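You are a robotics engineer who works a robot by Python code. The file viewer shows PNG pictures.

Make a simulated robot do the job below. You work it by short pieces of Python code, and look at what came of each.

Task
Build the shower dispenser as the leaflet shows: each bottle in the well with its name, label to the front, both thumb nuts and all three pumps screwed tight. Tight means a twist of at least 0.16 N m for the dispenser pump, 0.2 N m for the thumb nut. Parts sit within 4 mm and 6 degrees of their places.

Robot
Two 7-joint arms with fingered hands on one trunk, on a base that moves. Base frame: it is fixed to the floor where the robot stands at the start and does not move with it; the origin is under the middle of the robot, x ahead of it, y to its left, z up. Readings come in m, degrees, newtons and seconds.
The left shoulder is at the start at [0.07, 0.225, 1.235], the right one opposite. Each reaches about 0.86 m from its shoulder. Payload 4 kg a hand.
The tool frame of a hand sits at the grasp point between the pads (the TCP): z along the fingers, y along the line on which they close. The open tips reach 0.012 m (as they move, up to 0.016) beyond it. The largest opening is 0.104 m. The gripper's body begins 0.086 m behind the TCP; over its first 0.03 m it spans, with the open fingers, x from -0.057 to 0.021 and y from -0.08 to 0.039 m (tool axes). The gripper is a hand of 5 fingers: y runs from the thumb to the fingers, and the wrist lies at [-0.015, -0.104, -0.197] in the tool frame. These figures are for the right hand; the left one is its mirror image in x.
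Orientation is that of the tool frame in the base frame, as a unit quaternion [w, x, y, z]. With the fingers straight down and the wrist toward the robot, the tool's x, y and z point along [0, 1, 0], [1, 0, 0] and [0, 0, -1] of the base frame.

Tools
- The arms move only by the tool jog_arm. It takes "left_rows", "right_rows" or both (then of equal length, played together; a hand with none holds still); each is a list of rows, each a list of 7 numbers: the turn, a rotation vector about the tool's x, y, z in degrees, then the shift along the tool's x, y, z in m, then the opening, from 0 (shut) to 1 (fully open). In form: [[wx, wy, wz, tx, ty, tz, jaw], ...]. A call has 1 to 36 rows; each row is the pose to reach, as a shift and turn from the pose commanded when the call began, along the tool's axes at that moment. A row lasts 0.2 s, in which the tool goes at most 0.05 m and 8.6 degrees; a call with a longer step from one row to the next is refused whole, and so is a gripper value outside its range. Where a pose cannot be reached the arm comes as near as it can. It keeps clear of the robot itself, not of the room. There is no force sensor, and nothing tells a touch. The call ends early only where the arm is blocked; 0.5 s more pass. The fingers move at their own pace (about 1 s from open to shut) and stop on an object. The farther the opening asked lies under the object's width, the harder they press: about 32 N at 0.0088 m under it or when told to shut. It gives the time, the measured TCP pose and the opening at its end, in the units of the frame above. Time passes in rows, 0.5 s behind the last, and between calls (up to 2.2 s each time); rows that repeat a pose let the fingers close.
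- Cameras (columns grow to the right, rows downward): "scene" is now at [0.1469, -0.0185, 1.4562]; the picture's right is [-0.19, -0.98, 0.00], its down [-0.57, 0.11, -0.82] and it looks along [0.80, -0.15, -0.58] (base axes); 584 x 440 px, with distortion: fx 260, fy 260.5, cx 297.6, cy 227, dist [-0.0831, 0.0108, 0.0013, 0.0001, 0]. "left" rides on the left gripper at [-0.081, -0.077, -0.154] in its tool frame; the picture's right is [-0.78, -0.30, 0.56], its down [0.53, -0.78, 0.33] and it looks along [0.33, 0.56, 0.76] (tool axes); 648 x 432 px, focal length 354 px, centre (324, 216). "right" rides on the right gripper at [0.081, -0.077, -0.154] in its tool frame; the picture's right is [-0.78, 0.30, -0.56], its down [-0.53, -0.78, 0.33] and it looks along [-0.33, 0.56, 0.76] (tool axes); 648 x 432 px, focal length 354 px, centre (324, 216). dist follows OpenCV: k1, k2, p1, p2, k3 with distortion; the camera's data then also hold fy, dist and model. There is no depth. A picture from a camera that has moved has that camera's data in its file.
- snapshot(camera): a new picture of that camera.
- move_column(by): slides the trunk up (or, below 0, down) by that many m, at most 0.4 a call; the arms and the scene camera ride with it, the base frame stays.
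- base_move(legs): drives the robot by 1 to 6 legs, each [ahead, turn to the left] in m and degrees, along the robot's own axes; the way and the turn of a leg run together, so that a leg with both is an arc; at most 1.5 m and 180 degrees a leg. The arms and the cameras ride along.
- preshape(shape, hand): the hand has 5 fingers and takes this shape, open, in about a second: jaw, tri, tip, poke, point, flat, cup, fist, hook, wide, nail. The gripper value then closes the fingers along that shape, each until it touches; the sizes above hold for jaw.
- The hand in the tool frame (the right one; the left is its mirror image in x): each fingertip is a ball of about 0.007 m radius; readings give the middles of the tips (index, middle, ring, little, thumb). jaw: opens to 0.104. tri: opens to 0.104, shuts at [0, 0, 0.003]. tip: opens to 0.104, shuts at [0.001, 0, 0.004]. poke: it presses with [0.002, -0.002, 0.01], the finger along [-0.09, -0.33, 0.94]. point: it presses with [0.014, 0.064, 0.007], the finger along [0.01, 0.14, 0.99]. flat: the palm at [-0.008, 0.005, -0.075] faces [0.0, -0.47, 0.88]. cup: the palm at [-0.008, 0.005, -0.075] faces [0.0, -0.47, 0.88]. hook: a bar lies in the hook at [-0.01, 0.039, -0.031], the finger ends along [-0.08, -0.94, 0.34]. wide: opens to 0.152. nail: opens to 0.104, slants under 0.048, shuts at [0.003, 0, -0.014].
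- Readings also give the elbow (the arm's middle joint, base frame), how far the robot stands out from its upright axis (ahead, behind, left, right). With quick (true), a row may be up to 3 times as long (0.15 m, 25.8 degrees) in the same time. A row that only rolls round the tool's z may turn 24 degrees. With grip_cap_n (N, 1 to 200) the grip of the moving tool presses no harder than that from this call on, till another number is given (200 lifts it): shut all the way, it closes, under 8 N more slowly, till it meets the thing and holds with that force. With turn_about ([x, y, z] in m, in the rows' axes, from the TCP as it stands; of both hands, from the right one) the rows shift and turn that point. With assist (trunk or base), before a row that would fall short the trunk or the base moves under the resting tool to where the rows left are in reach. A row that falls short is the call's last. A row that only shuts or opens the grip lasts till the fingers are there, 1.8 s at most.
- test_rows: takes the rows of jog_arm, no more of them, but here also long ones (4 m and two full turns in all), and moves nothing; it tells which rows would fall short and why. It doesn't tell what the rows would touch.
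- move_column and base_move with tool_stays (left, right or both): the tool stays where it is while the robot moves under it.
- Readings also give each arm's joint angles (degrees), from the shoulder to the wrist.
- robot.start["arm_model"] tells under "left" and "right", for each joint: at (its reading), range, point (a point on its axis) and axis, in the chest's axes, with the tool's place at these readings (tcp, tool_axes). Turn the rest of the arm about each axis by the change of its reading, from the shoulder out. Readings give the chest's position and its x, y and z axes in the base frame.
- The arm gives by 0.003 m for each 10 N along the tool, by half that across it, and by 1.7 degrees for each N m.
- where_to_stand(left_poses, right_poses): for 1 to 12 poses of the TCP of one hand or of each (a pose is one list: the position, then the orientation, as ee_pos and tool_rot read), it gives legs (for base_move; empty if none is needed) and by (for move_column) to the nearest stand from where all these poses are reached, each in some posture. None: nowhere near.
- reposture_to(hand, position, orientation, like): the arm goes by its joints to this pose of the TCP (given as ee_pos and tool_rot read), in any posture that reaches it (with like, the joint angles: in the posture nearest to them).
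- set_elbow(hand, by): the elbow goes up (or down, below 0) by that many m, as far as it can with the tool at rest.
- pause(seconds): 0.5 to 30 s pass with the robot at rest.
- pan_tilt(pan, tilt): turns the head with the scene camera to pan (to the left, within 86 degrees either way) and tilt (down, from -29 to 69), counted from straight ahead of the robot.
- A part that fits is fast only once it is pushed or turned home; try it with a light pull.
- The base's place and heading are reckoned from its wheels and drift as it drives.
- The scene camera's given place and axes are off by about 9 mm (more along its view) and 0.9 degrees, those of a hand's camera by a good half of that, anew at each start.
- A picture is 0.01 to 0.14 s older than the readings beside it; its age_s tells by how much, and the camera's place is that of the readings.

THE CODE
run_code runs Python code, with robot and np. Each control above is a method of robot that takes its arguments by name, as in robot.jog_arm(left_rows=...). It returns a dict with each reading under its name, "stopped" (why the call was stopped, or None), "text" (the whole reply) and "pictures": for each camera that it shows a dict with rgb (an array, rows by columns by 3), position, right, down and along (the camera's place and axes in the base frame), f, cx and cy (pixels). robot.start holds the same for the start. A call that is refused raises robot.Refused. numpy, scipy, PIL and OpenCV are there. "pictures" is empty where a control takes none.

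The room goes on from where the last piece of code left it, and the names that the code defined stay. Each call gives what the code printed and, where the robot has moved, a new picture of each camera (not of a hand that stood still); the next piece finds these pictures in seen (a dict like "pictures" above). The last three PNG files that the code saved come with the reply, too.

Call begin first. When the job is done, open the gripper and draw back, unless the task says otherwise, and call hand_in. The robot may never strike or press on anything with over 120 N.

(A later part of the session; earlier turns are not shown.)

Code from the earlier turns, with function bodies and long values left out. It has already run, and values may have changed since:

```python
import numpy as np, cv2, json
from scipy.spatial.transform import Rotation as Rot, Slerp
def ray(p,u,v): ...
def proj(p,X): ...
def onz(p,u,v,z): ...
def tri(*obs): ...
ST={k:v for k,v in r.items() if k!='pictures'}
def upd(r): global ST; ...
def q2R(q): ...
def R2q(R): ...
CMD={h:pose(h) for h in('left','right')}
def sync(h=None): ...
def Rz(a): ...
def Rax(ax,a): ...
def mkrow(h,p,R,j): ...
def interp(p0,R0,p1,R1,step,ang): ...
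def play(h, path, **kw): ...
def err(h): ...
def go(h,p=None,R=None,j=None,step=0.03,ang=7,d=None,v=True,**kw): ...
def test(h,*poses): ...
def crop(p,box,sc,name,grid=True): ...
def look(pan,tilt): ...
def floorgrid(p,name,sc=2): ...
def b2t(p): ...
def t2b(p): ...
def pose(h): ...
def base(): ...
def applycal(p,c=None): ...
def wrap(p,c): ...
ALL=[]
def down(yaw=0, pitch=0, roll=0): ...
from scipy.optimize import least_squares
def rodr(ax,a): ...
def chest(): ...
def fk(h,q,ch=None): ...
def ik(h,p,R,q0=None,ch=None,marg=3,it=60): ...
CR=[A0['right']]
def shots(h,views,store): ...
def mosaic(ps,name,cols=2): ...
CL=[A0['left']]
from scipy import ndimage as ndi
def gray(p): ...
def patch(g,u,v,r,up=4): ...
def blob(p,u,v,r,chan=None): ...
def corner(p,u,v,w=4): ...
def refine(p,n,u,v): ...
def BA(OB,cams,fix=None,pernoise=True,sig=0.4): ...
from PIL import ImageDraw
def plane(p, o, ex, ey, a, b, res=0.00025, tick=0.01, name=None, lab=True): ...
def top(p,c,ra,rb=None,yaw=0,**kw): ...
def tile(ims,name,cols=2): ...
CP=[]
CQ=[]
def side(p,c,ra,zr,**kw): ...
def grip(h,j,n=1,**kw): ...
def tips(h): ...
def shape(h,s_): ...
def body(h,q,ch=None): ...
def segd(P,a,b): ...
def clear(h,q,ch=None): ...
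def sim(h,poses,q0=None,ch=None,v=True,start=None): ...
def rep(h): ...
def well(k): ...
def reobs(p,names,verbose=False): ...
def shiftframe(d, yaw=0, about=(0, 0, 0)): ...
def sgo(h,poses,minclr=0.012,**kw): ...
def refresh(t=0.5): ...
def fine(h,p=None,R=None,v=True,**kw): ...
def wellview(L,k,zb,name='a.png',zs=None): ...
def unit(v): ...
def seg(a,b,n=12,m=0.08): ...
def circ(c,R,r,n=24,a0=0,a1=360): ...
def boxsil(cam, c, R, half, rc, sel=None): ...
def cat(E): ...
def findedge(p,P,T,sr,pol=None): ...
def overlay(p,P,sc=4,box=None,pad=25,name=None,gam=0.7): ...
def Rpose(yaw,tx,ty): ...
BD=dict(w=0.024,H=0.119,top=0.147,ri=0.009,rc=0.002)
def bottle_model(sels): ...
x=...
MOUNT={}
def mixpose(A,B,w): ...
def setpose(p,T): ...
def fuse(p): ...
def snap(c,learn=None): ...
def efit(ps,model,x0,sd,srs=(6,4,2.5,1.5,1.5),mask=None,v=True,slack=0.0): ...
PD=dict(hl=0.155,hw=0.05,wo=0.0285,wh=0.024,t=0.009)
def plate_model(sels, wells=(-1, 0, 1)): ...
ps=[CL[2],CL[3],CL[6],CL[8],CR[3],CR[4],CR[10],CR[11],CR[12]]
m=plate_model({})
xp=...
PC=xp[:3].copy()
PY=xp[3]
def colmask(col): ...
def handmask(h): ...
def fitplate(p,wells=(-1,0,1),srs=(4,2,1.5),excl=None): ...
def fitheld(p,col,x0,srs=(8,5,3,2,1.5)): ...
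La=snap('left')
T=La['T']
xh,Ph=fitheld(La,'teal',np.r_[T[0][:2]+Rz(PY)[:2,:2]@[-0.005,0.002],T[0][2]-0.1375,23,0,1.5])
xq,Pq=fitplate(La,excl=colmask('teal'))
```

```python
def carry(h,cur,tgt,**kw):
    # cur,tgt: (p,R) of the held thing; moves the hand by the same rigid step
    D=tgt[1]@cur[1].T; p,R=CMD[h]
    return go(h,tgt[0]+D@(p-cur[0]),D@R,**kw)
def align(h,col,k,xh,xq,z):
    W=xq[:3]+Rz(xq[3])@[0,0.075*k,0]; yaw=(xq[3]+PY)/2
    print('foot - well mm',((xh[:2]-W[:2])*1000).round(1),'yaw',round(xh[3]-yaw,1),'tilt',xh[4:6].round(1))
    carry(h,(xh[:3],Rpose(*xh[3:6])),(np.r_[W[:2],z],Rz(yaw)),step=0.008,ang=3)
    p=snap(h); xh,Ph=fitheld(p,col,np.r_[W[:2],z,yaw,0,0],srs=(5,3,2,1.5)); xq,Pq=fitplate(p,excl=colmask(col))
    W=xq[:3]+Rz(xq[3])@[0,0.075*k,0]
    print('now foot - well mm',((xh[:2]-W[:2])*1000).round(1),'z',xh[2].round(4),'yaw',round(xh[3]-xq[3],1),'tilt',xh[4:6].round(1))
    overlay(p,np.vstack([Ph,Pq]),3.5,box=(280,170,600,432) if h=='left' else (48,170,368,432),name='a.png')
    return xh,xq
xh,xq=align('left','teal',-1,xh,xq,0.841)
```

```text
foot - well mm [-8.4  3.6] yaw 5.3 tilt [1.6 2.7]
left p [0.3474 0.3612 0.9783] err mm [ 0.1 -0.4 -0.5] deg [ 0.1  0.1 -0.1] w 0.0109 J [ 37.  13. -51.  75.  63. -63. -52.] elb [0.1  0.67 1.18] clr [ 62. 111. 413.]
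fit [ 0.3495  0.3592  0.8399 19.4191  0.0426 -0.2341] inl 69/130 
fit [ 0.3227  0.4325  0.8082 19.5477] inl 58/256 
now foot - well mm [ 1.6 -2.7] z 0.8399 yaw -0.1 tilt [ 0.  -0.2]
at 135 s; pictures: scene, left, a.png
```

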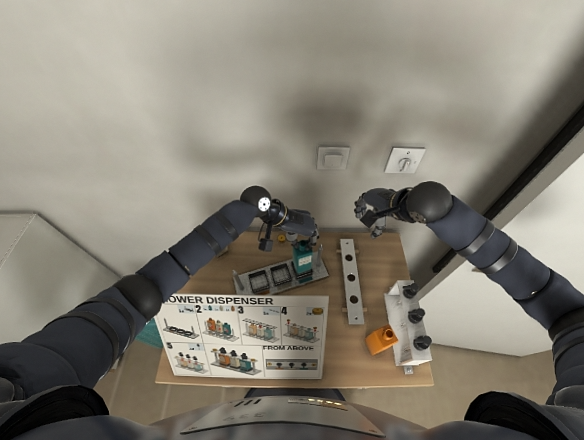

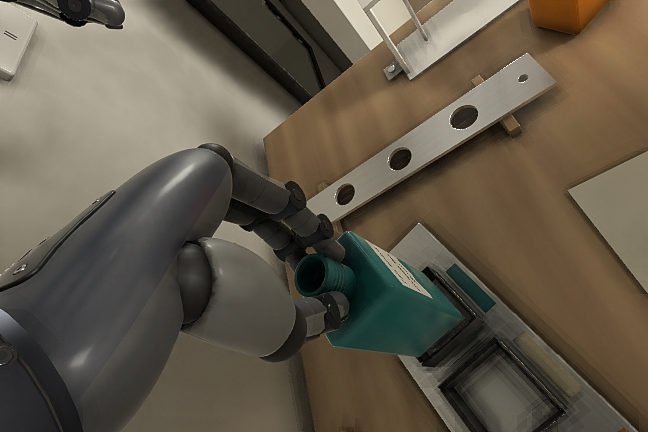

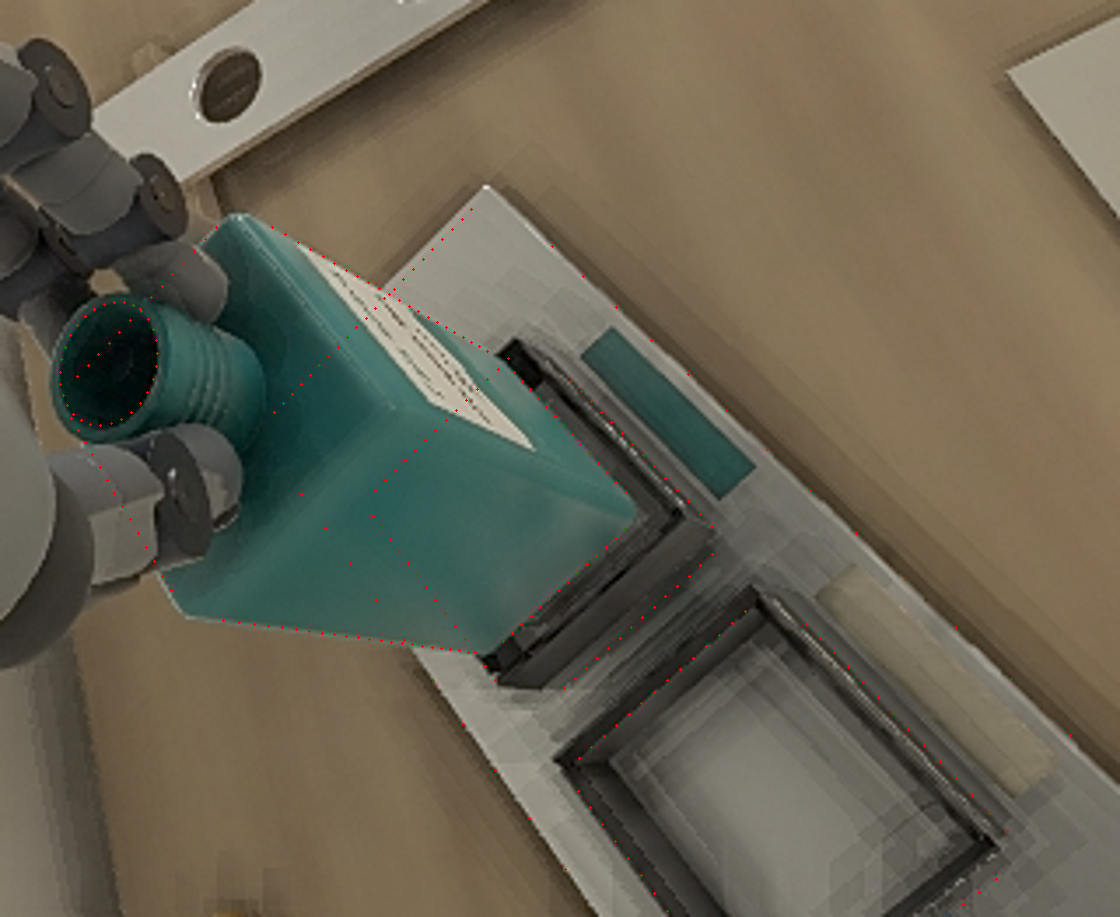

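```python
def polar(p,E,c,sgn):
    # sgn=+1: brighter outside
    P,T=cat(E); uv=proj(p,P); t=proj(p,P+1e-4*T)-uv; n=np.c_[-t[:,1],t[:,0]]
    return sgn*np.sign(((uv-proj(p,c))*n).sum(1))
def plate_model(sels,wells=(-1,0,1)):
    def m(x,p):
        R=Rz(x[3]); hl,hw,wo,wh,t=x[4:9] if len(x)>4 else [PD[k] for k in('hl','hw','wo','wh','t')]
        E,sels[p['id']]=boxsil(p['position'],x[:3]-[0,0,t/2],R,(hw,hl,t/2),0.0,sels.get(p['id']))
        E=[seg(e[0][0],e[0][-1],30,0) for e in E if abs(e[1][0,2])<0.5]; pol=[polar(p,E,x[:3],-1)]
        for k in wells:
            c=x[:3]+R@[0,0.075*k,wh/2]
            e,sels[p['id'],k]=boxsil(p['position'],c,R,(wo,wo,wh/2),0.0,sels.get((p['id'],k)))
            e=[a for a in e if abs(a[1][0,2])<0.5]; E+=e; pol.append(polar(p,e,c,1))
        return (*cat(E),np.concatenate(pol))
    return m
La=ALL[-1]; xq,Pq=fitplate(La,excl=colmask('teal'),srs=(5,3,2,1.5))
W=xq[:3]+Rz(xq[3])@[0,-0.075,0]; print((xh[:2]-W[:2])*1000)
tile([top(La,[W[0],W[1],z],0.045,yaw=xq[3],res=0.00015) for z in(0.834,xh[2])],'a.png',2)
```

```text
fit [ 0.3241  0.4296  0.8078 19.236 ] inl 93/288 
[0.6877 0.3717]
at 135 s; pictures: a.png
```

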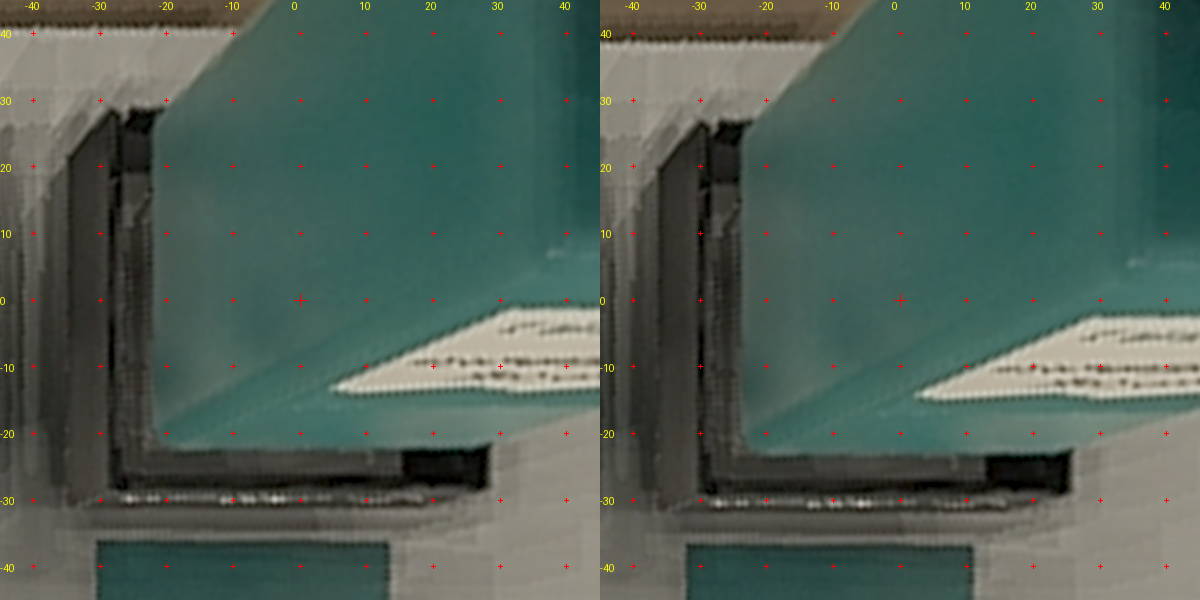

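```python
go('left',d=[-0.0008,-0.0002,-0.016],step=0.004); p=snap('left')
x1,_=fitheld(p,'teal',xh+[0,0,-0.016,0,0,0],srs=(4,2,1.5))
T=p['T']; print('in hand now',T[1].T@(x1[:3]-T[0]),'before',La['T'][1].T@(xh[:3]-La['T'][0]))
crop(p,(280,170,600,432),3,'a.png')
```

```text
left p [0.3463 0.3624 0.9622] err mm [-0.2  1.  -0.6] deg [ 0.   0.2 -0. ] w 0.0113 J [ 36.  13. -51.  72.  64. -61. -54.] elb [0.1  0.66 1.18] clr [ 57. 111. 414.]
fit [ 0.3459  0.3604  0.8234 20.2815 -0.004   1.077 ] inl 69/130 
in hand now [-0.0063 -0.0026  0.1391] before [-0.0042 -0.0026  0.1384]
at 136 s; pictures: scene, left, a.png
```

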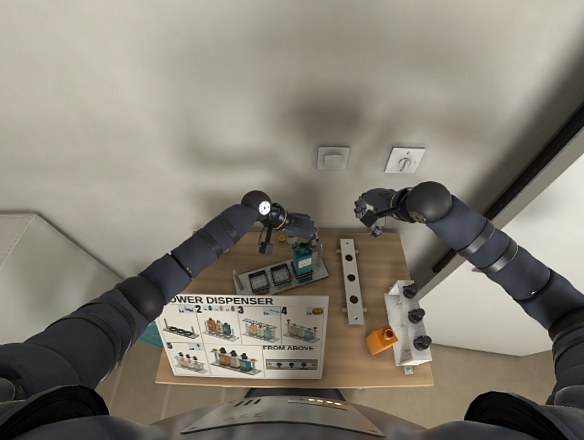

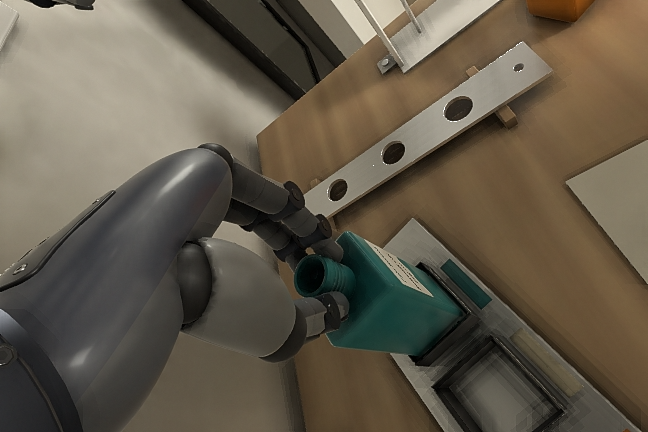

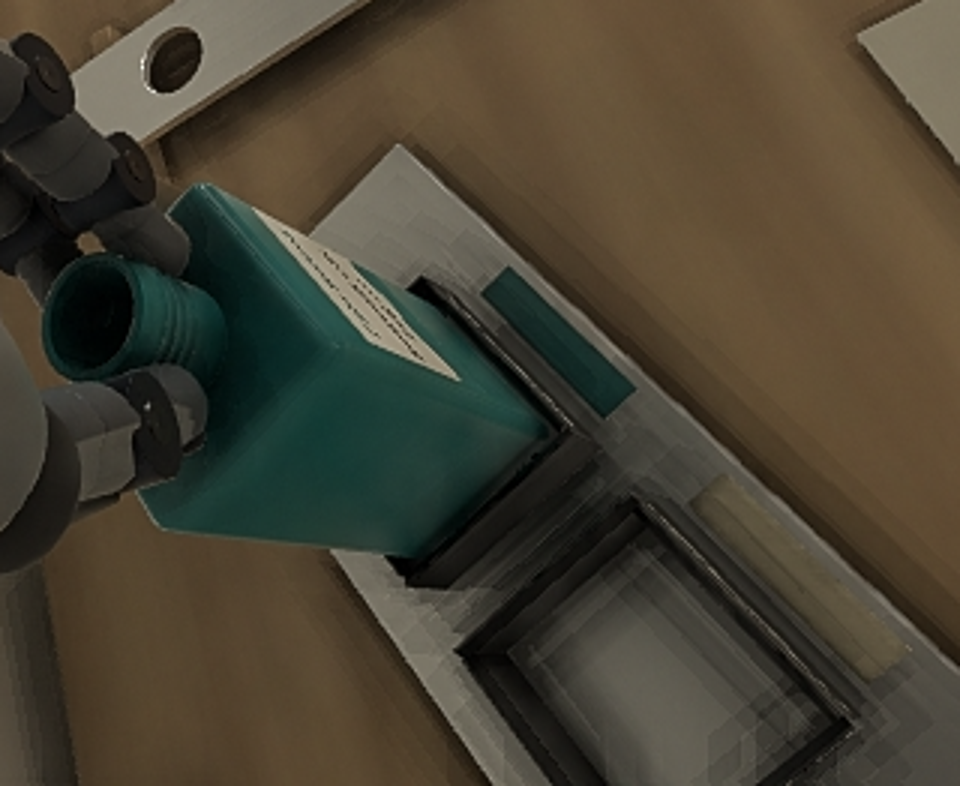

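```python
go('left',d=[0,0,-0.016],step=0.004); p=snap('left')
x1,_=fitheld(p,'teal',x1+[0,0,-0.016,0,0,0],srs=(4,2,1.5))
grip('left',0.36,n=2); p2=snap('left')
go('left',d=[0,0,0.04],step=0.01)
sgo('left',[([0.34,0.42,1.04],down(-60))]); p3=snap('left')
xq,Pq=fitplate(p3,excl=colmask('teal'),srs=(5,3,2,1.5))
x1,Ph=fitheld(p3,'teal',np.r_[well(-1)+[.002,-.001,0],20,0,0],srs=(4,2,1.5))
W=xq[:3]+Rz(xq[3])@[0,-0.075,0]; print((x1[:3]-W)*1000)
tile([crop(p2,(280,170,600,432),2.5,None),overlay(p3,np.vstack([Ph,Pq]),2.5,box=(300,100,648,432))],'a.png')
```

```text
left p [0.3454 0.3627 0.9476] err mm [-1.1  1.3  0.8] deg [ 0.   0.2 -0.1] w 0.0113 J [ 36.  12. -51.  70.  64. -60. -56.] elb [0.1  0.66 1.18] clr [ 50. 112. 413.]
fit [ 0.3466  0.3583  0.8088 19.9106 -1.3415  0.3591] inl 59/130 
left p [0.3461 0.3626 0.9855] err mm [-0.5  1.2 -1.3] deg [ 0.1  0.1 -0. ] w 0.0386 J [ 37.  14. -50.  76.  63. -64. -50.] elb [0.1  0.67 1.18] clr [ 65. 110. 413.]
left p [0.339  0.4235 1.0393] err mm [-1.   3.5 -0.7] deg [ 0.2  0.3 -0.1] w 0.0386 J [ 32.  23. -44.  97.  49. -68. -16.] elb [0.08 0.72 1.18] clr [ 80. 110. 480.]
fit [ 0.3213  0.4329  0.8076 20.009 ] inl 129/288 
fit [ 0.3493  0.361   0.8064 20.2432 -0.0044 -0.6334] inl 100/130 
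[ 2.3173 -1.383  -1.1515]
at 142 s; pictures: scene, left, a.png
```

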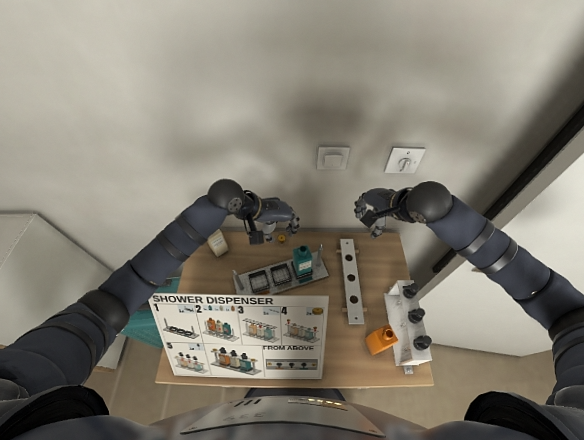

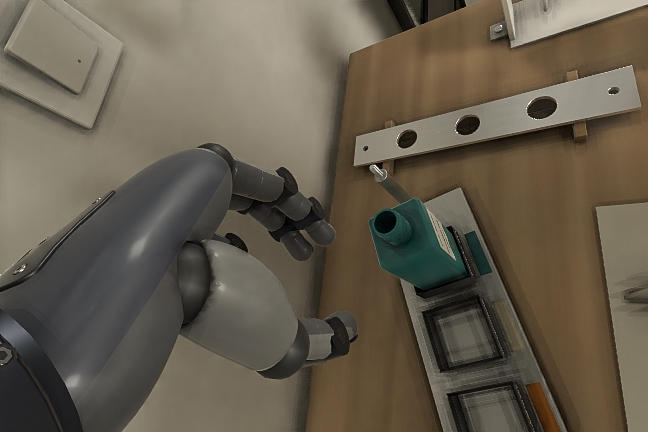

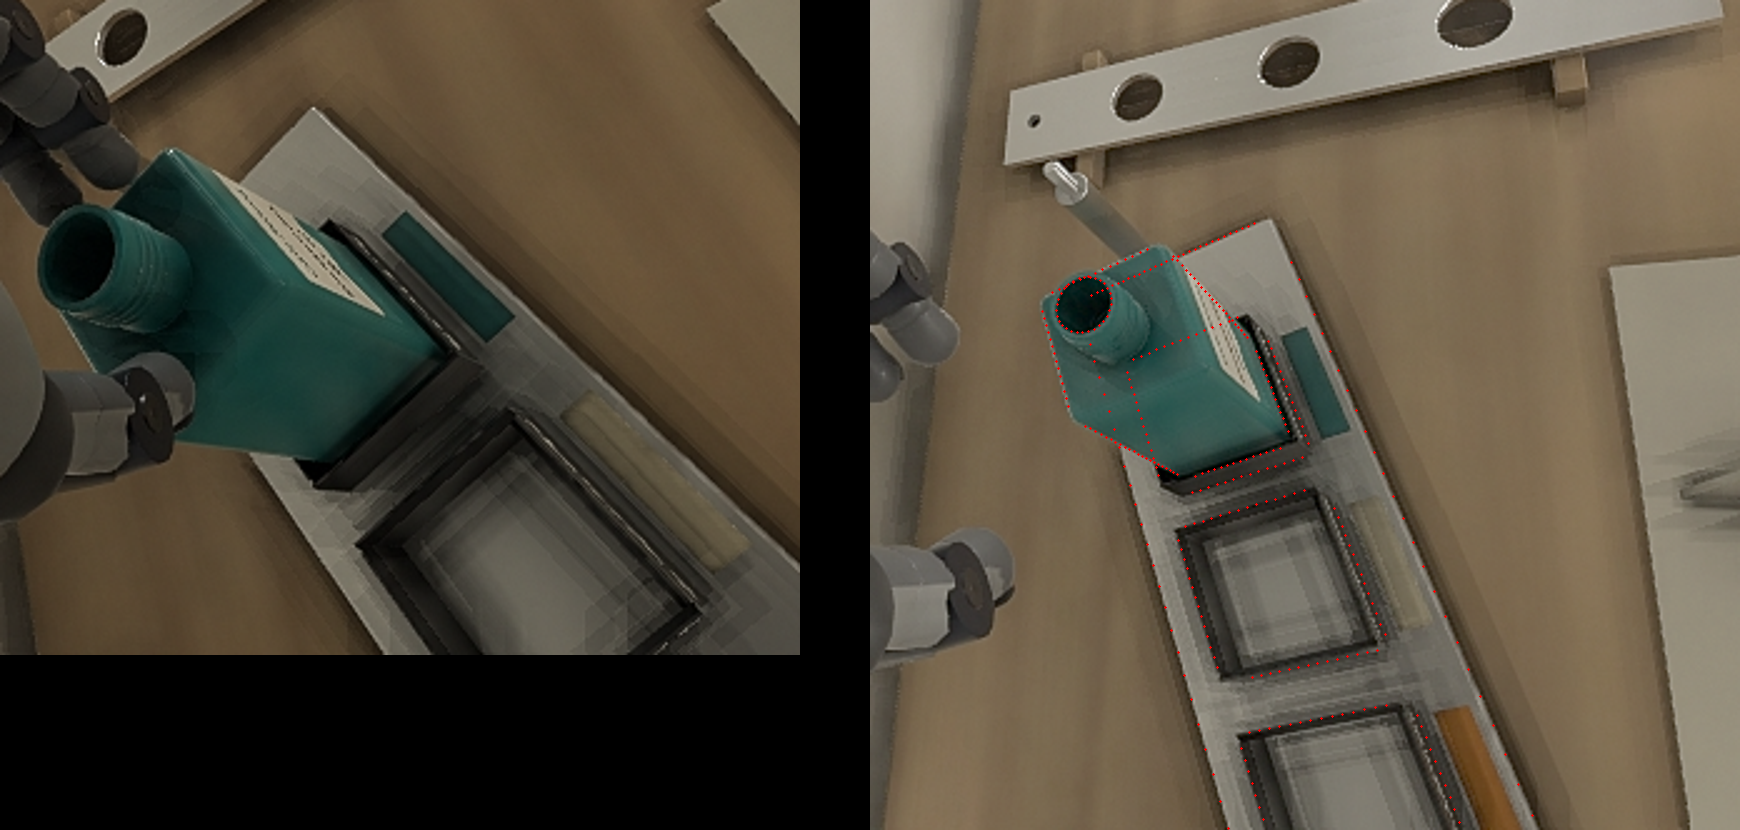

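```python
sgo('left',[([0.40,0.6,1.05],down(-20)),([0.424,0.6613,1.0],down(-10))]); p=snap('left',learn=0.6)
go('left',[0.424,0.6613,0.975],down(-10),j=0.42); p=snap('left',learn=0.4)
m=bottle_model({}); hm=handmask('left')
xb=efit([p],m,[0.4252,0.6613,0.8,40.16,0,0],[.003,.003,.0005,1,.01,.01],srs=(4,2.5,1.5),mask=hm)
overlay(p,m(xb,p)[0],4,name='a.png')
```

```text
left p [0.4023 0.6007 1.0511] err mm [2.3 0.7 1.1] deg [-0.2  0.1 -0.4] w 0.0386 J [ 26.  34. -29.  97.  37. -67.   9.] elb [0.04 0.79 1.19] clr [102.  46. 630.]
left p [0.4238 0.6618 0.999 ] err mm [-0.2  0.5 -1. ] deg [ 0.2  0.4 -0.3] w 0.0386 J [ 24.  34. -26.  86.  34. -59.  10.] elb [0.03 0.79 1.19] clr [ 82.  25. 673.]
left p [0.4268 0.662  0.9752] err mm [2.8 0.7 0.2] deg [ 0.3 -0.1  0. ] w 0.0436 J [ 23.  32. -27.  82.  32. -55.   9.] elb [0.03 0.78 1.18] clr [ 66.  23. 672.]
fit [ 0.4249  0.6607  0.8005 39.6756  0.     -0.0003] inl 92/130
at 145 s; pictures: scene, left, a.png
```

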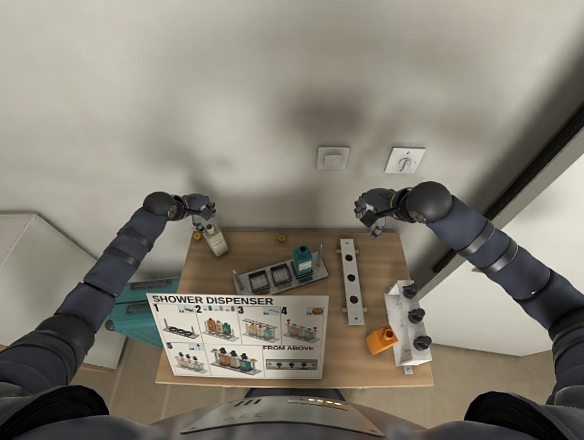

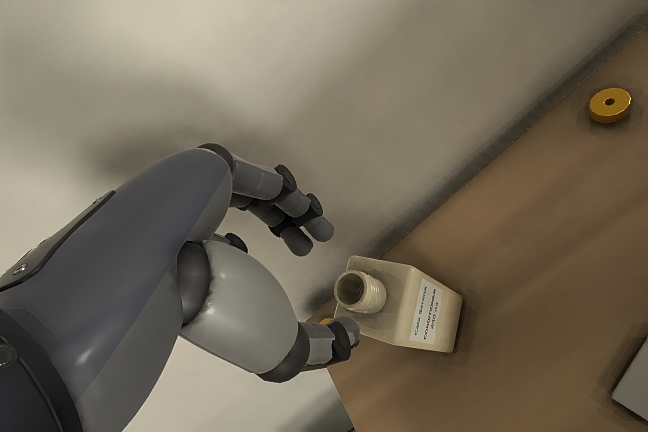

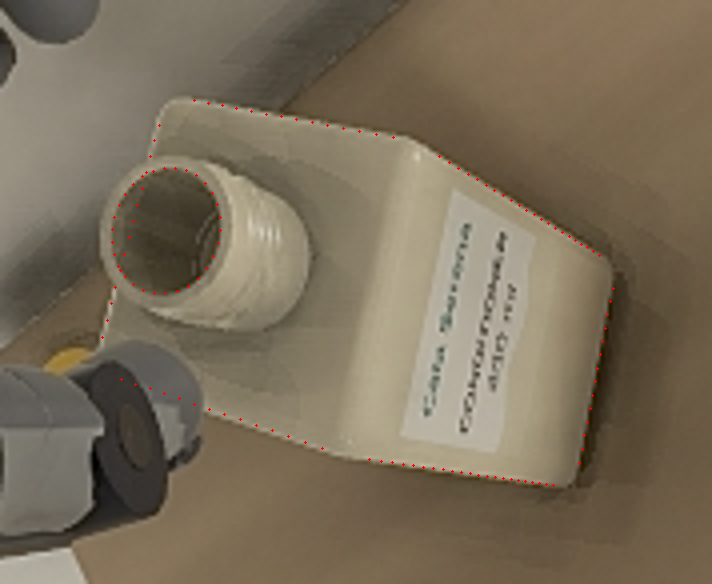

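```python
go('left',[xb[0]-0.0005,xb[1],0.9365],step=0.01)
grip('left',0,n=3,grip_cap_n=25); print(tips('left')*1000)
go('left',d=[0,0,0.02],step=0.007)
W=well(0)
sgo('left',[([0.42,0.66,1.12],down(-10)),([W[0]+0.001,W[1],1.12],down(-30)),([W[0]+0.001,W[1],0.99],down(-30))],step=0.02,ang=6)
La=snap('left',learn=0.4); T=La['T']
xh,Ph=fitheld(La,'beige',np.r_[T[0][:2],T[0][2]-0.1365,20,0,0])
xq,Pq=fitplate(La,srs=(5,3,2,1.5))
overlay(La,np.vstack([Ph,Pq]),3.5,box=(280,120,600,432),name='a.png')
```

```text
left p [0.4247 0.6612 0.937 ] err mm [0.3 0.5 0.5] deg [ 0.2 -0.1 -0. ] w 0.0437 J [ 22.  30. -28.  77.  31. -49.   8.] elb [0.02 0.76 1.17] clr [ 44.  24. 672.]
[[ -9.3  11.9   3.1]
 [  8.7  13.1   4.2]
 [ 25.3  -7.3 -59.4]
 [ 35.8  -7.9 -64.4]
 [ -1.1 -17.5   1.9]]
left p [0.4253 0.66   0.958 ] err mm [ 0.9 -0.7  1.5] deg [ 0.2 -0.1 -0. ] w 0.0152 J [ 22.  31. -27.  80.  31. -52.   9.] elb [0.03 0.77 1.18] clr [ 56.  25. 671.]
left p [0.4208 0.6582 1.12  ] err mm [ 0.8 -1.8  0. ] deg [-0.1  0.   0.2] w 0.0152 J [ 31.  38. -23.  99.  38. -76.  15.] elb [0.05 0.8  1.22] clr [140.  28. 671.]
left p [0.3207 0.4316 1.1188] err mm [-0.2 -0.3 -1.2] deg [-0.1  0.2  0.1] w 0.0147 J [ 30.  21. -41. 116.  26. -86.  22.] elb [0.07 0.72 1.17] clr [ 84. 128. 489.]
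left p [0.3204 0.4325 0.9916] err mm [-0.5  0.6  1.6] deg [-0.1  0.2  0.1] w 0.0147 J [ 20.  22. -45. 102.  19. -66.  19.] elb [0.02 0.71 1.15] clr [ 62. 128. 489.]
fit [ 0.318   0.4336  0.8554 11.7703 -0.2206  0.9777] inl 80/130 
fit [ 0.3226  0.4321  0.8076 19.5696] inl 96/288
at 157 s; pictures: scene, left, a.png
```

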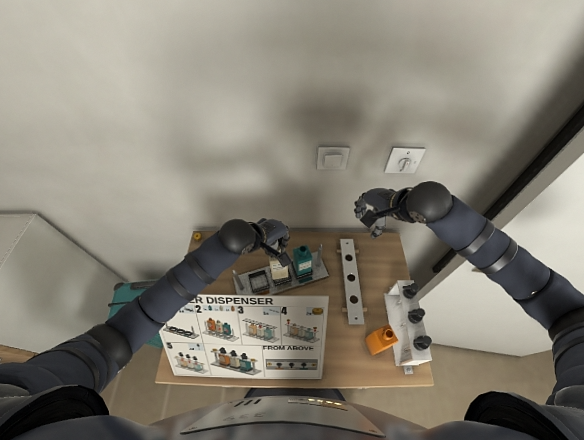

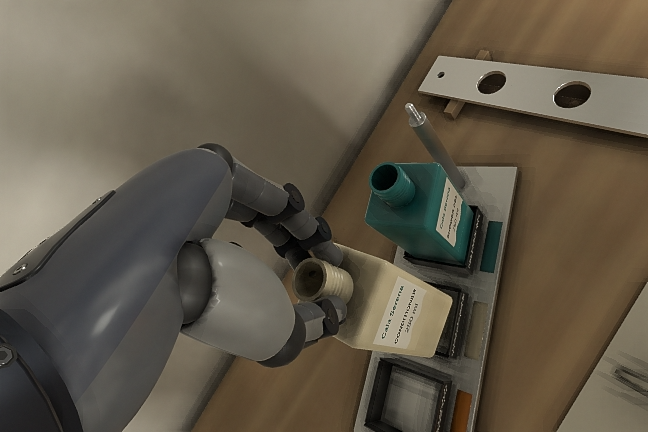

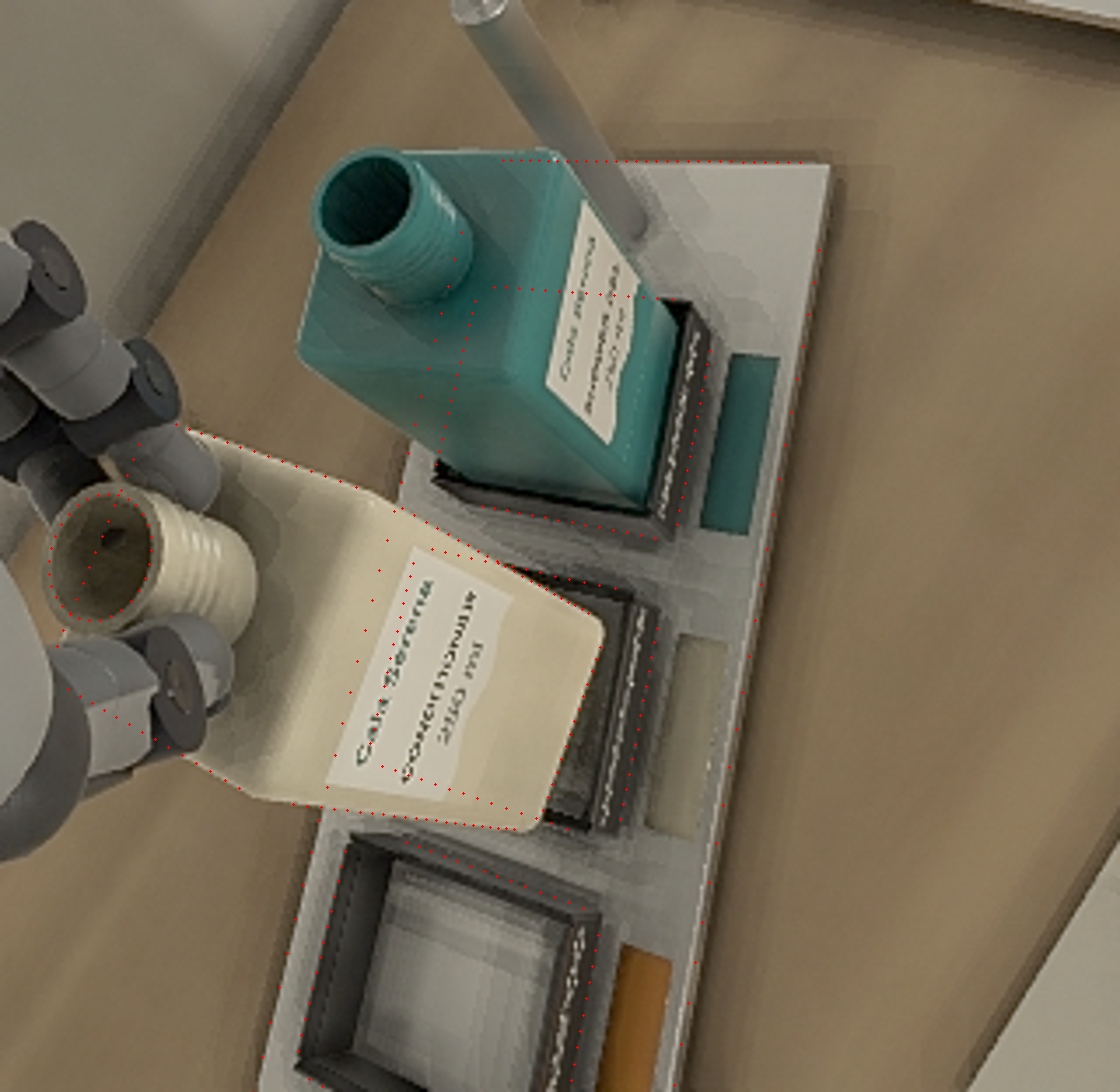

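```python
def align(h,col,k,xh,xq,z):
    W=xq[:3]+Rz(xq[3])@[0,0.075*k,0]; yaw=(xq[3]+PY)/2
    print('foot - well mm',((xh[:2]-W[:2])*1000).round(1),'yaw',round(xh[3]-yaw,1),'tilt',xh[4:6].round(1))
    carry(h,(xh[:3],Rpose(*xh[3:6])),(np.r_[W[:2],z],Rz(yaw)),step=0.008,ang=3)
    p=snap(h,learn=0.3); xh,Ph=fitheld(p,col,np.r_[W[:2],z,yaw,0,0],srs=(5,3,2,1.5)); xq,Pq=fitplate(p,srs=(5,3,2,1.5))
    W=xq[:3]+Rz(xq[3])@[0,0.075*k,0]
    print('now foot - well mm',((xh[:2]-W[:2])*1000).round(1),'z',xh[2].round(4),'yaw',round(xh[3]-xq[3],1),'tilt',xh[4:6].round(1))
    tile([overlay(p,np.vstack([Ph,Pq]),2.5,box=(280,170,560,432) if h=='left' else (88,170,368,432))]+[top(p,[W[0],W[1],z],0.045,yaw=xq[3],res=0.00017) for z in(0.834,xh[2])],'a.png',3)
    return xh,xq,W
xh,xq,W=align('left','beige',0,xh,xq,0.841)
```

```text
foot - well mm [-4.6  1.5] yaw -8.0 tilt [-0.2  1. ]
left p [0.3219 0.4285 0.9765] err mm [-1.3 -1.8  0.1] deg [-0.1 -0.2 -0.3] w 0.0143 J [ 18.  18. -45. 101.   9. -66.  26.] elb [0.01 0.7  1.14] clr [ 51. 126. 470.]
fit [ 0.3187  0.4283  0.841  19.9528 -1.3808  1.3862] inl 81/130 
fit [ 0.3209  0.4322  0.8073 19.4343] inl 98/288 
now foot - well mm [-2.2 -3.9] z 0.841 yaw 0.5 tilt [-1.4  1.4]
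at 158 s; pictures: scene, left
```

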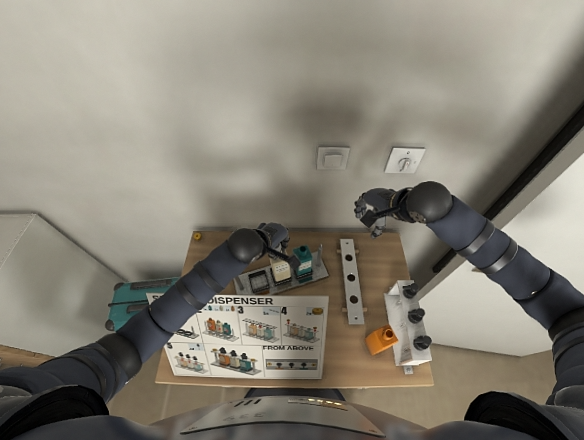

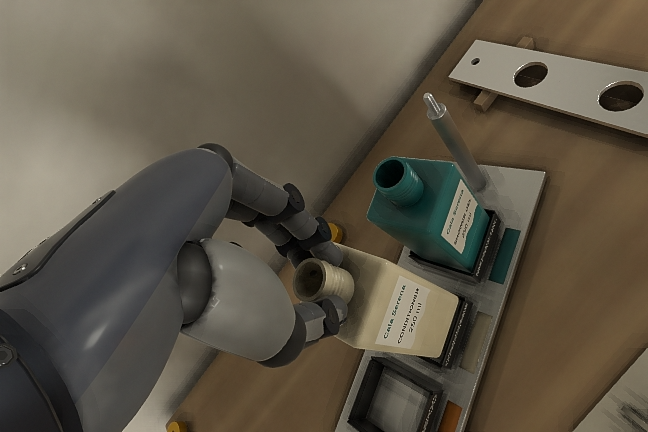

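```python
for i in range(3):
    refresh(1.0); p=snap('left'); xh,Ph=fitheld(p,'beige',xh,srs=(5,3,2,1.5)); T=p['T']
    print(T[1].T@(xh[:3]-T[0])*1000, ST['left_width'], tips('left')[[0,1,4]].ravel()*1000)
xq,Pq=fitplate(p,srs=(5,3,2,1.5)); W=xq[:3]
tile([overlay(p,np.vstack([Ph,Pq]),2.2,box=(280,170,560,432))]+[top(p,[W[0],W[1],z],0.045,yaw=xq[3],res=0.00017) for z in(0.834,xh[2])],'b.png',3)
```

```text
fit [ 0.3203  0.4278  0.8407 24.617  -1.051   0.2676] inl 88/130 
[ -3.1976  -3.4808 135.9774] 0.0142 [ -7.3  11.5   2.9   9.   13.5   3.7   0.7 -16.7   2.4]
fit [ 0.3202  0.428   0.8405 24.7493 -1.0367  0.3129] inl 88/130 
[ -3.1376  -3.5104 136.083 ] 0.0142 [ -7.3  11.5   2.9   9.   13.5   3.7   0.7 -16.7   2.4]
fit [ 0.3203  0.4279  0.8404 24.1014 -1.0988  0.3473] inl 90/130 
[ -3.1424  -3.4773 136.1782] 0.0142 [ -7.3  11.5   2.9   9.   13.5   3.7   0.7 -16.7   2.4]
fit [ 0.3214  0.4313  0.8075 19.8125] inl 134/288
at 161 s; pictures: scene, b.png
```

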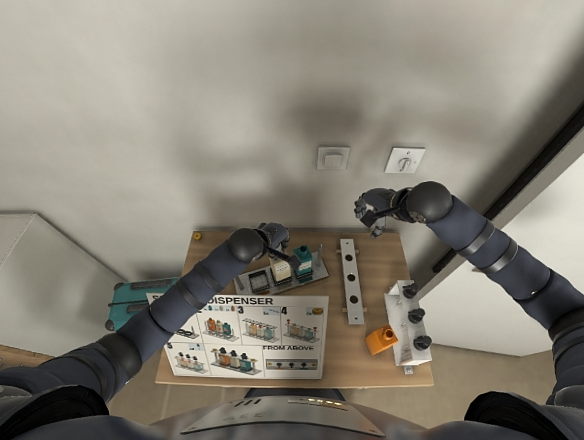

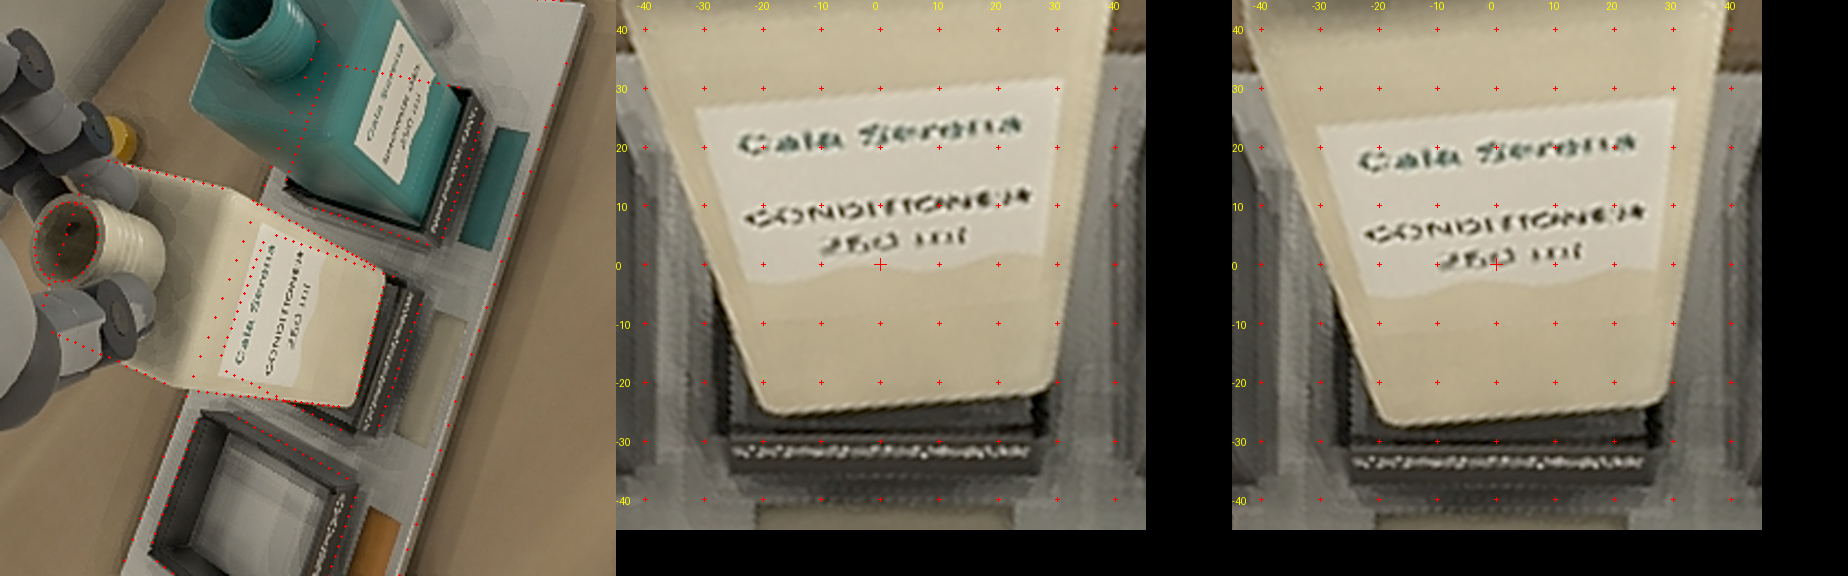

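```python
def align(h,col,k,xh,xq,z):
    W=xq[:3]+Rz(xq[3])@[0,0.075*k,0]; yaw=(xq[3]+PY)/2
    carry(h,(xh[:3],Rpose(*xh[3:6])),(np.r_[W[:2],z],Rz(yaw)),step=0.004,ang=2); refresh(0.8)
    p=snap(h,learn=0.3); xh,Ph=fitheld(p,col,np.r_[W[:2],z,yaw,0,0],srs=(5,3,2,1.5)); xq,Pq=fitplate(p,srs=(5,3,2,1.5))
    W=xq[:3]+Rz(xq[3])@[0,0.075*k,0]
    print('now foot - well mm',((xh[:2]-W[:2])*1000).round(1),'z',xh[2].round(4),'yaw',round(xh[3]-xq[3],1),'tilt',xh[4:6].round(1))
    tile([overlay(p,np.vstack([Ph,Pq]),2.2,box=(280,170,560,432) if h=='left' else (88,170,368,432))]+[top(p,[W[0],W[1],z],0.045,yaw=xq[3],res=0.00017) for z in(0.834,xh[2])],'a.png',3)
    return xh,xq,W
for it in range(3):
    xh,xq,W=align('left','beige',0,xh,xq,0.840)
    good=np.linalg.norm(xh[:2]-W[:2])<0.0014 and abs(xh[3]-xq[3])<1.5
    if good: break
if good:
    go('left',d=np.r_[(W[:2]-xh[:2])*0.7,-0.016],step=0.005); p=snap('left'); crop(p,(280,170,600,432),3,'b.png')
```

```text
left p [0.324  0.4279 0.976 ] err mm [ 0.9 -2.7 -0. ] deg [-0.1 -0.4  0.1] w 0.0142 J [ 19.  20. -46. 101.  12. -64.  22.] elb [0.01 0.7  1.14] clr [ 51. 126. 475.]
fit [ 0.3219  0.4317  0.8399 20.1887 -0.0372  0.0475] inl 89/130 
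fit [ 0.3205  0.4327  0.8071 19.0961] inl 94/288 
now foot - well mm [ 1.4 -1. ] z 0.8399 yaw 1.1 tilt [-0.  0.]
left p [0.3232 0.4305 0.9774] err mm [ 1.5 -0.6  1.4] deg [-0.1 -0.1 -0.1] w 0.0145 J [ 19.  20. -46. 101.  12. -64.  22.] elb [0.01 0.71 1.14] clr [ 52. 127. 479.]
fit [ 0.3243  0.4343  0.8403 19.3821  0.8121 -1.3846] inl 88/130 
fit [ 0.321   0.4322  0.8072 19.245 ] inl 100/288 
now foot - well mm [3.3 2.1] z 0.8403 yaw 0.1 tilt [ 0.8 -1.4]
left p [0.3228 0.4303 0.9772] err mm [ 0.8 -0.4  1.2] deg [ 0.1  0.  -0.3] w 0.0145 J [ 19.  20. -46. 100.  14. -65.  21.] elb [0.02 0.71 1.14] clr [ 52. 127. 479.]
fit [ 0.3213  0.432   0.8402 19.0878  0.0969 -0.0913] inl 86/130 
fit [ 0.3217  0.431   0.8076 19.51  ] inl 90/288 
now foot - well mm [-0.4  1. ] z 0.8402 yaw -0.4 tilt [ 0.1 -0.1]
left p [0.323  0.4305 0.9615] err mm [0.6 0.7 1.3] deg [ 0.   0.  -0.2] w 0.0147 J [ 19.  20. -46.  98.  14. -62.  21.] elb [0.01 0.7  1.14] clr [ 43. 125. 479.]
at 166 s; pictures: scene, left, a.png, b.png
```

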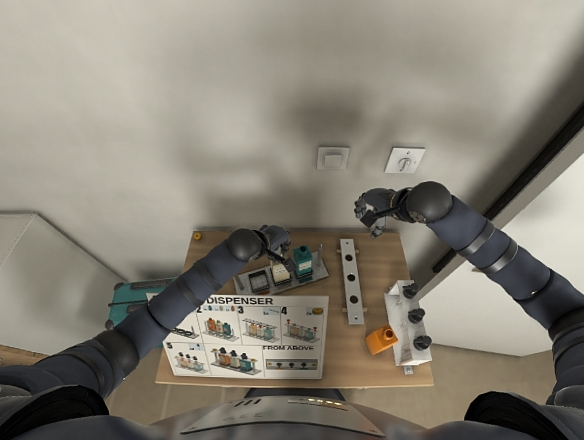

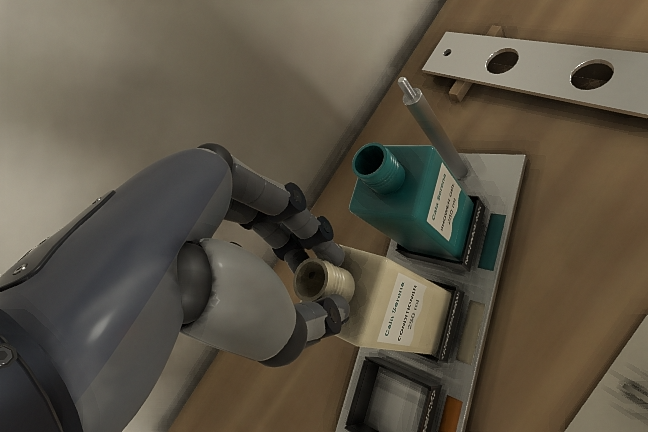

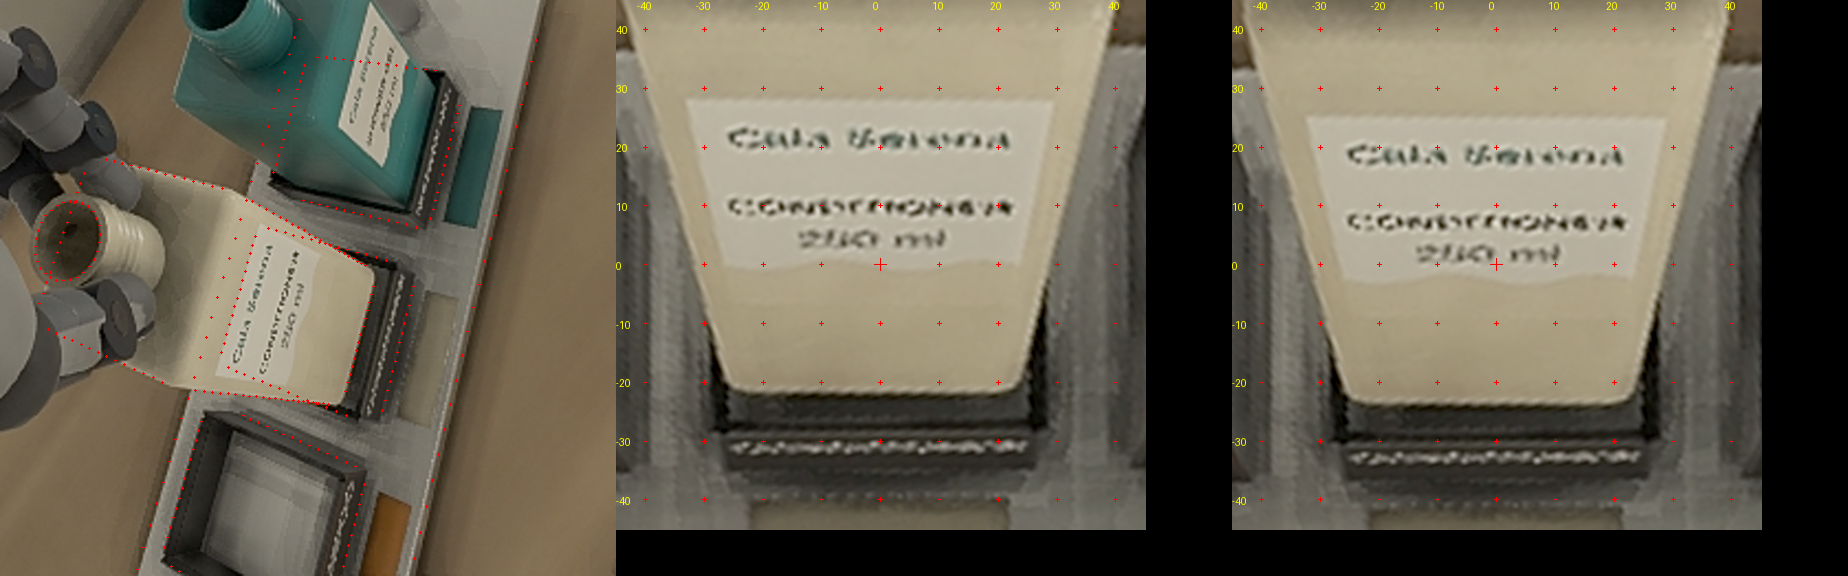

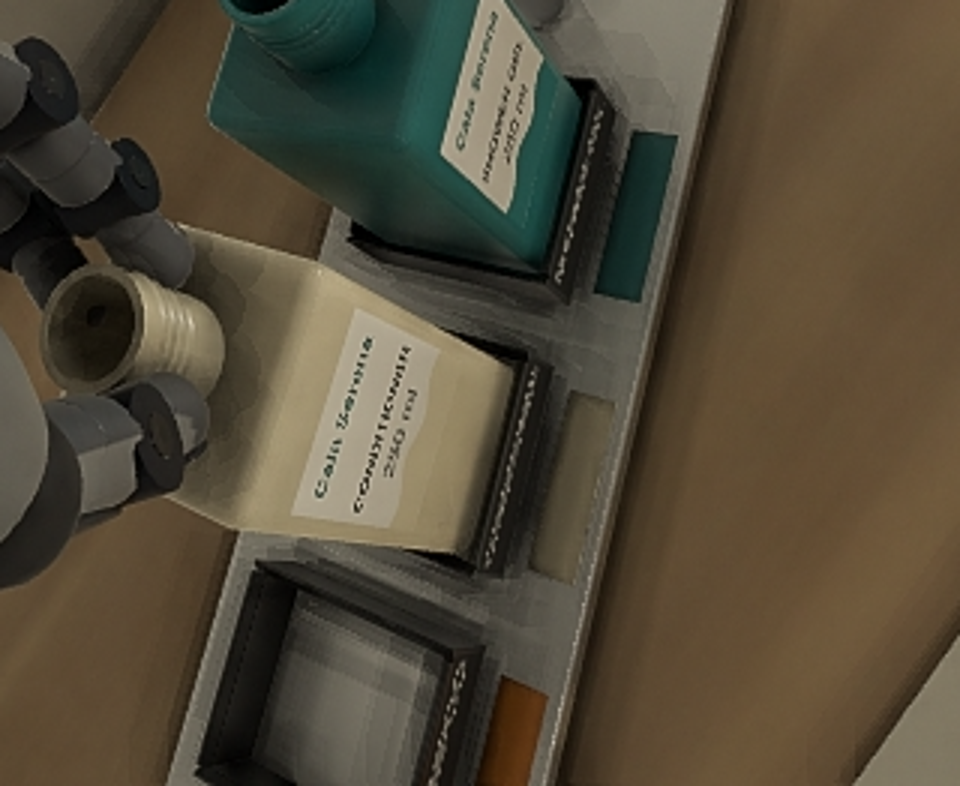

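```python
go('left',d=[0,0,-0.0165],step=0.004); grip('left',0.36,n=2)
go('left',d=[0,0,0.045],step=0.012)
sgo('left',[([0.34,0.55,1.06],down(-40))]); p3=snap('left',learn=0.4)
xq,Pq=fitplate(p3,srs=(5,3,2,1.5))
for col,k in(('teal',-1),('beige',0)):
    m=bottle_model({}); x1=efit([p3],m,np.r_[well(k)+[.001,0,0],20,0,0],[.003,.003,.001,2,.01,.01],srs=(4,2,1.5),mask=colmask(col))
    print(col,(x1[:3]-xq[:3]-Rz(xq[3])@[0,0.075*k,0])*1000)
sgo('left',[([0.33,0.72,1.1],down(-20))])
refresh(); sync('right')
sim('right',[([0.25,0.2,1.1],down(40)),([0.13,0.15,1.06],down(90)),([0.1077,0.1387,0.98],down(100)),([0.1077,0.1387,0.9365],down(100)),([0.1077,0.1387,0.96],down(100)),([0.16,0.18,1.0],down(90)),([0.26,0.2,1.12],down(40)),([0.294,0.5,1.12],down(8)),([0.294,0.5,0.945],down(8))]);
```

```text
left p [0.3209 0.4291 0.9463] err mm [-1.4 -0.6  2.6] deg [ 0.2 -0.2 -0.1] w 0.0146 J [ 18.  19. -46.  96.  13. -60.  21.] elb [0.01 0.7  1.14] clr [ 33. 126. 480.]
left p [0.3221 0.4305 0.9883] err mm [-0.3  0.7 -0.4] deg [ 0.2 -0.2 -0.2] w 0.038 J [ 20.  20. -45. 102.  15. -67.  21.] elb [0.02 0.71 1.14] clr [ 60. 126. 480.]
left p [0.3392 0.5524 1.0611] err mm [-0.8  2.4  1.1] deg [-0.1 -0.2  0.1] w 0.038 J [ 26.  41. -37. 108.  48. -64.  -0.] elb [0.02 0.82 1.21] clr [121. 110. 620.]
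fit [ 0.3218  0.4319  0.8074 19.7868] inl 154/288 
fit [ 0.347   0.3606  0.8079 20.1982 -0.      0.0004] inl 71/130 
teal [-0.166  -0.7548  0.4963]
fit [ 0.3221  0.4316  0.8089 17.34   -0.0004  0.0009] inl 76/130 
beige [ 0.3181 -0.2965  1.566 ]
left p [0.3307 0.7224 1.1006] err mm [0.7 2.4 0.6] deg [-0.2 -0.   0. ] w 0.038 J [ 14.  62. -20. 110.  58. -58.   8.] elb [-0.05  0.89  1.28] clr [139. 116. 756.]
[0.25 0.2  1.1 ] q [ 25.  61. -45. 129.  49. -59.  19.] e 0.0000 elb [-0.01 -0.13  1.29] leaf/wall/door [122. 110. 172.]
[0.13 0.15 1.06] q [ 20.  79. -53. 127.  93. -46. -58.] e 0.0001 elb [-0.06 -0.16  1.37] leaf/wall/door [ 86. 185. 175.]
[0.108 0.139 0.98 ] q [ 15.  73. -58. 117.  93. -47. -76.] e 0.0000 elb [-0.05 -0.15  1.33] leaf/wall/door [ 95. 290. 173.]
[0.108 0.139 0.936] q [ 13.  68. -60. 110.  92. -45. -81.] e 0.0000 elb [-0.05 -0.14  1.3 ] leaf/wall/door [ 99. 290. 173.]
[0.108 0.139 0.96 ] q [ 14.  70. -59. 114.  92. -46. -78.] e 0.0000 elb [-0.05 -0.15  1.31] leaf/wall/door [ 99. 290. 173.]
[0.16 0.18 1.  ] q [ 21.  66. -57. 117.  85. -49. -57.] e 0.0000 elb [-0.03 -0.14  1.3 ] leaf/wall/door [ 61. 253. 174.]
[0.26 0.2  1.12] q [ 29.  61. -45. 129.  52. -61.  18.] e 0.0001 elb [ 0.   -0.12  1.29] leaf/wall/door [ 60. 163. 176.]
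[0.294 0.5   1.12 ] q [  42.   -3.  -65.  100.    6. -100.   61.] e 0.0000 elb [0.13 0.19 1.2 ] leaf/wall/door [106. 144. 183.]
[0.294 0.5   0.945] q [ 32.  -0. -74.  80.  -3. -75.  68.] e 0.0000 elb [0.08 0.18 1.16] leaf/wall/door [ 26. 156. 285.]
at 174 s; pictures: scene, left
```

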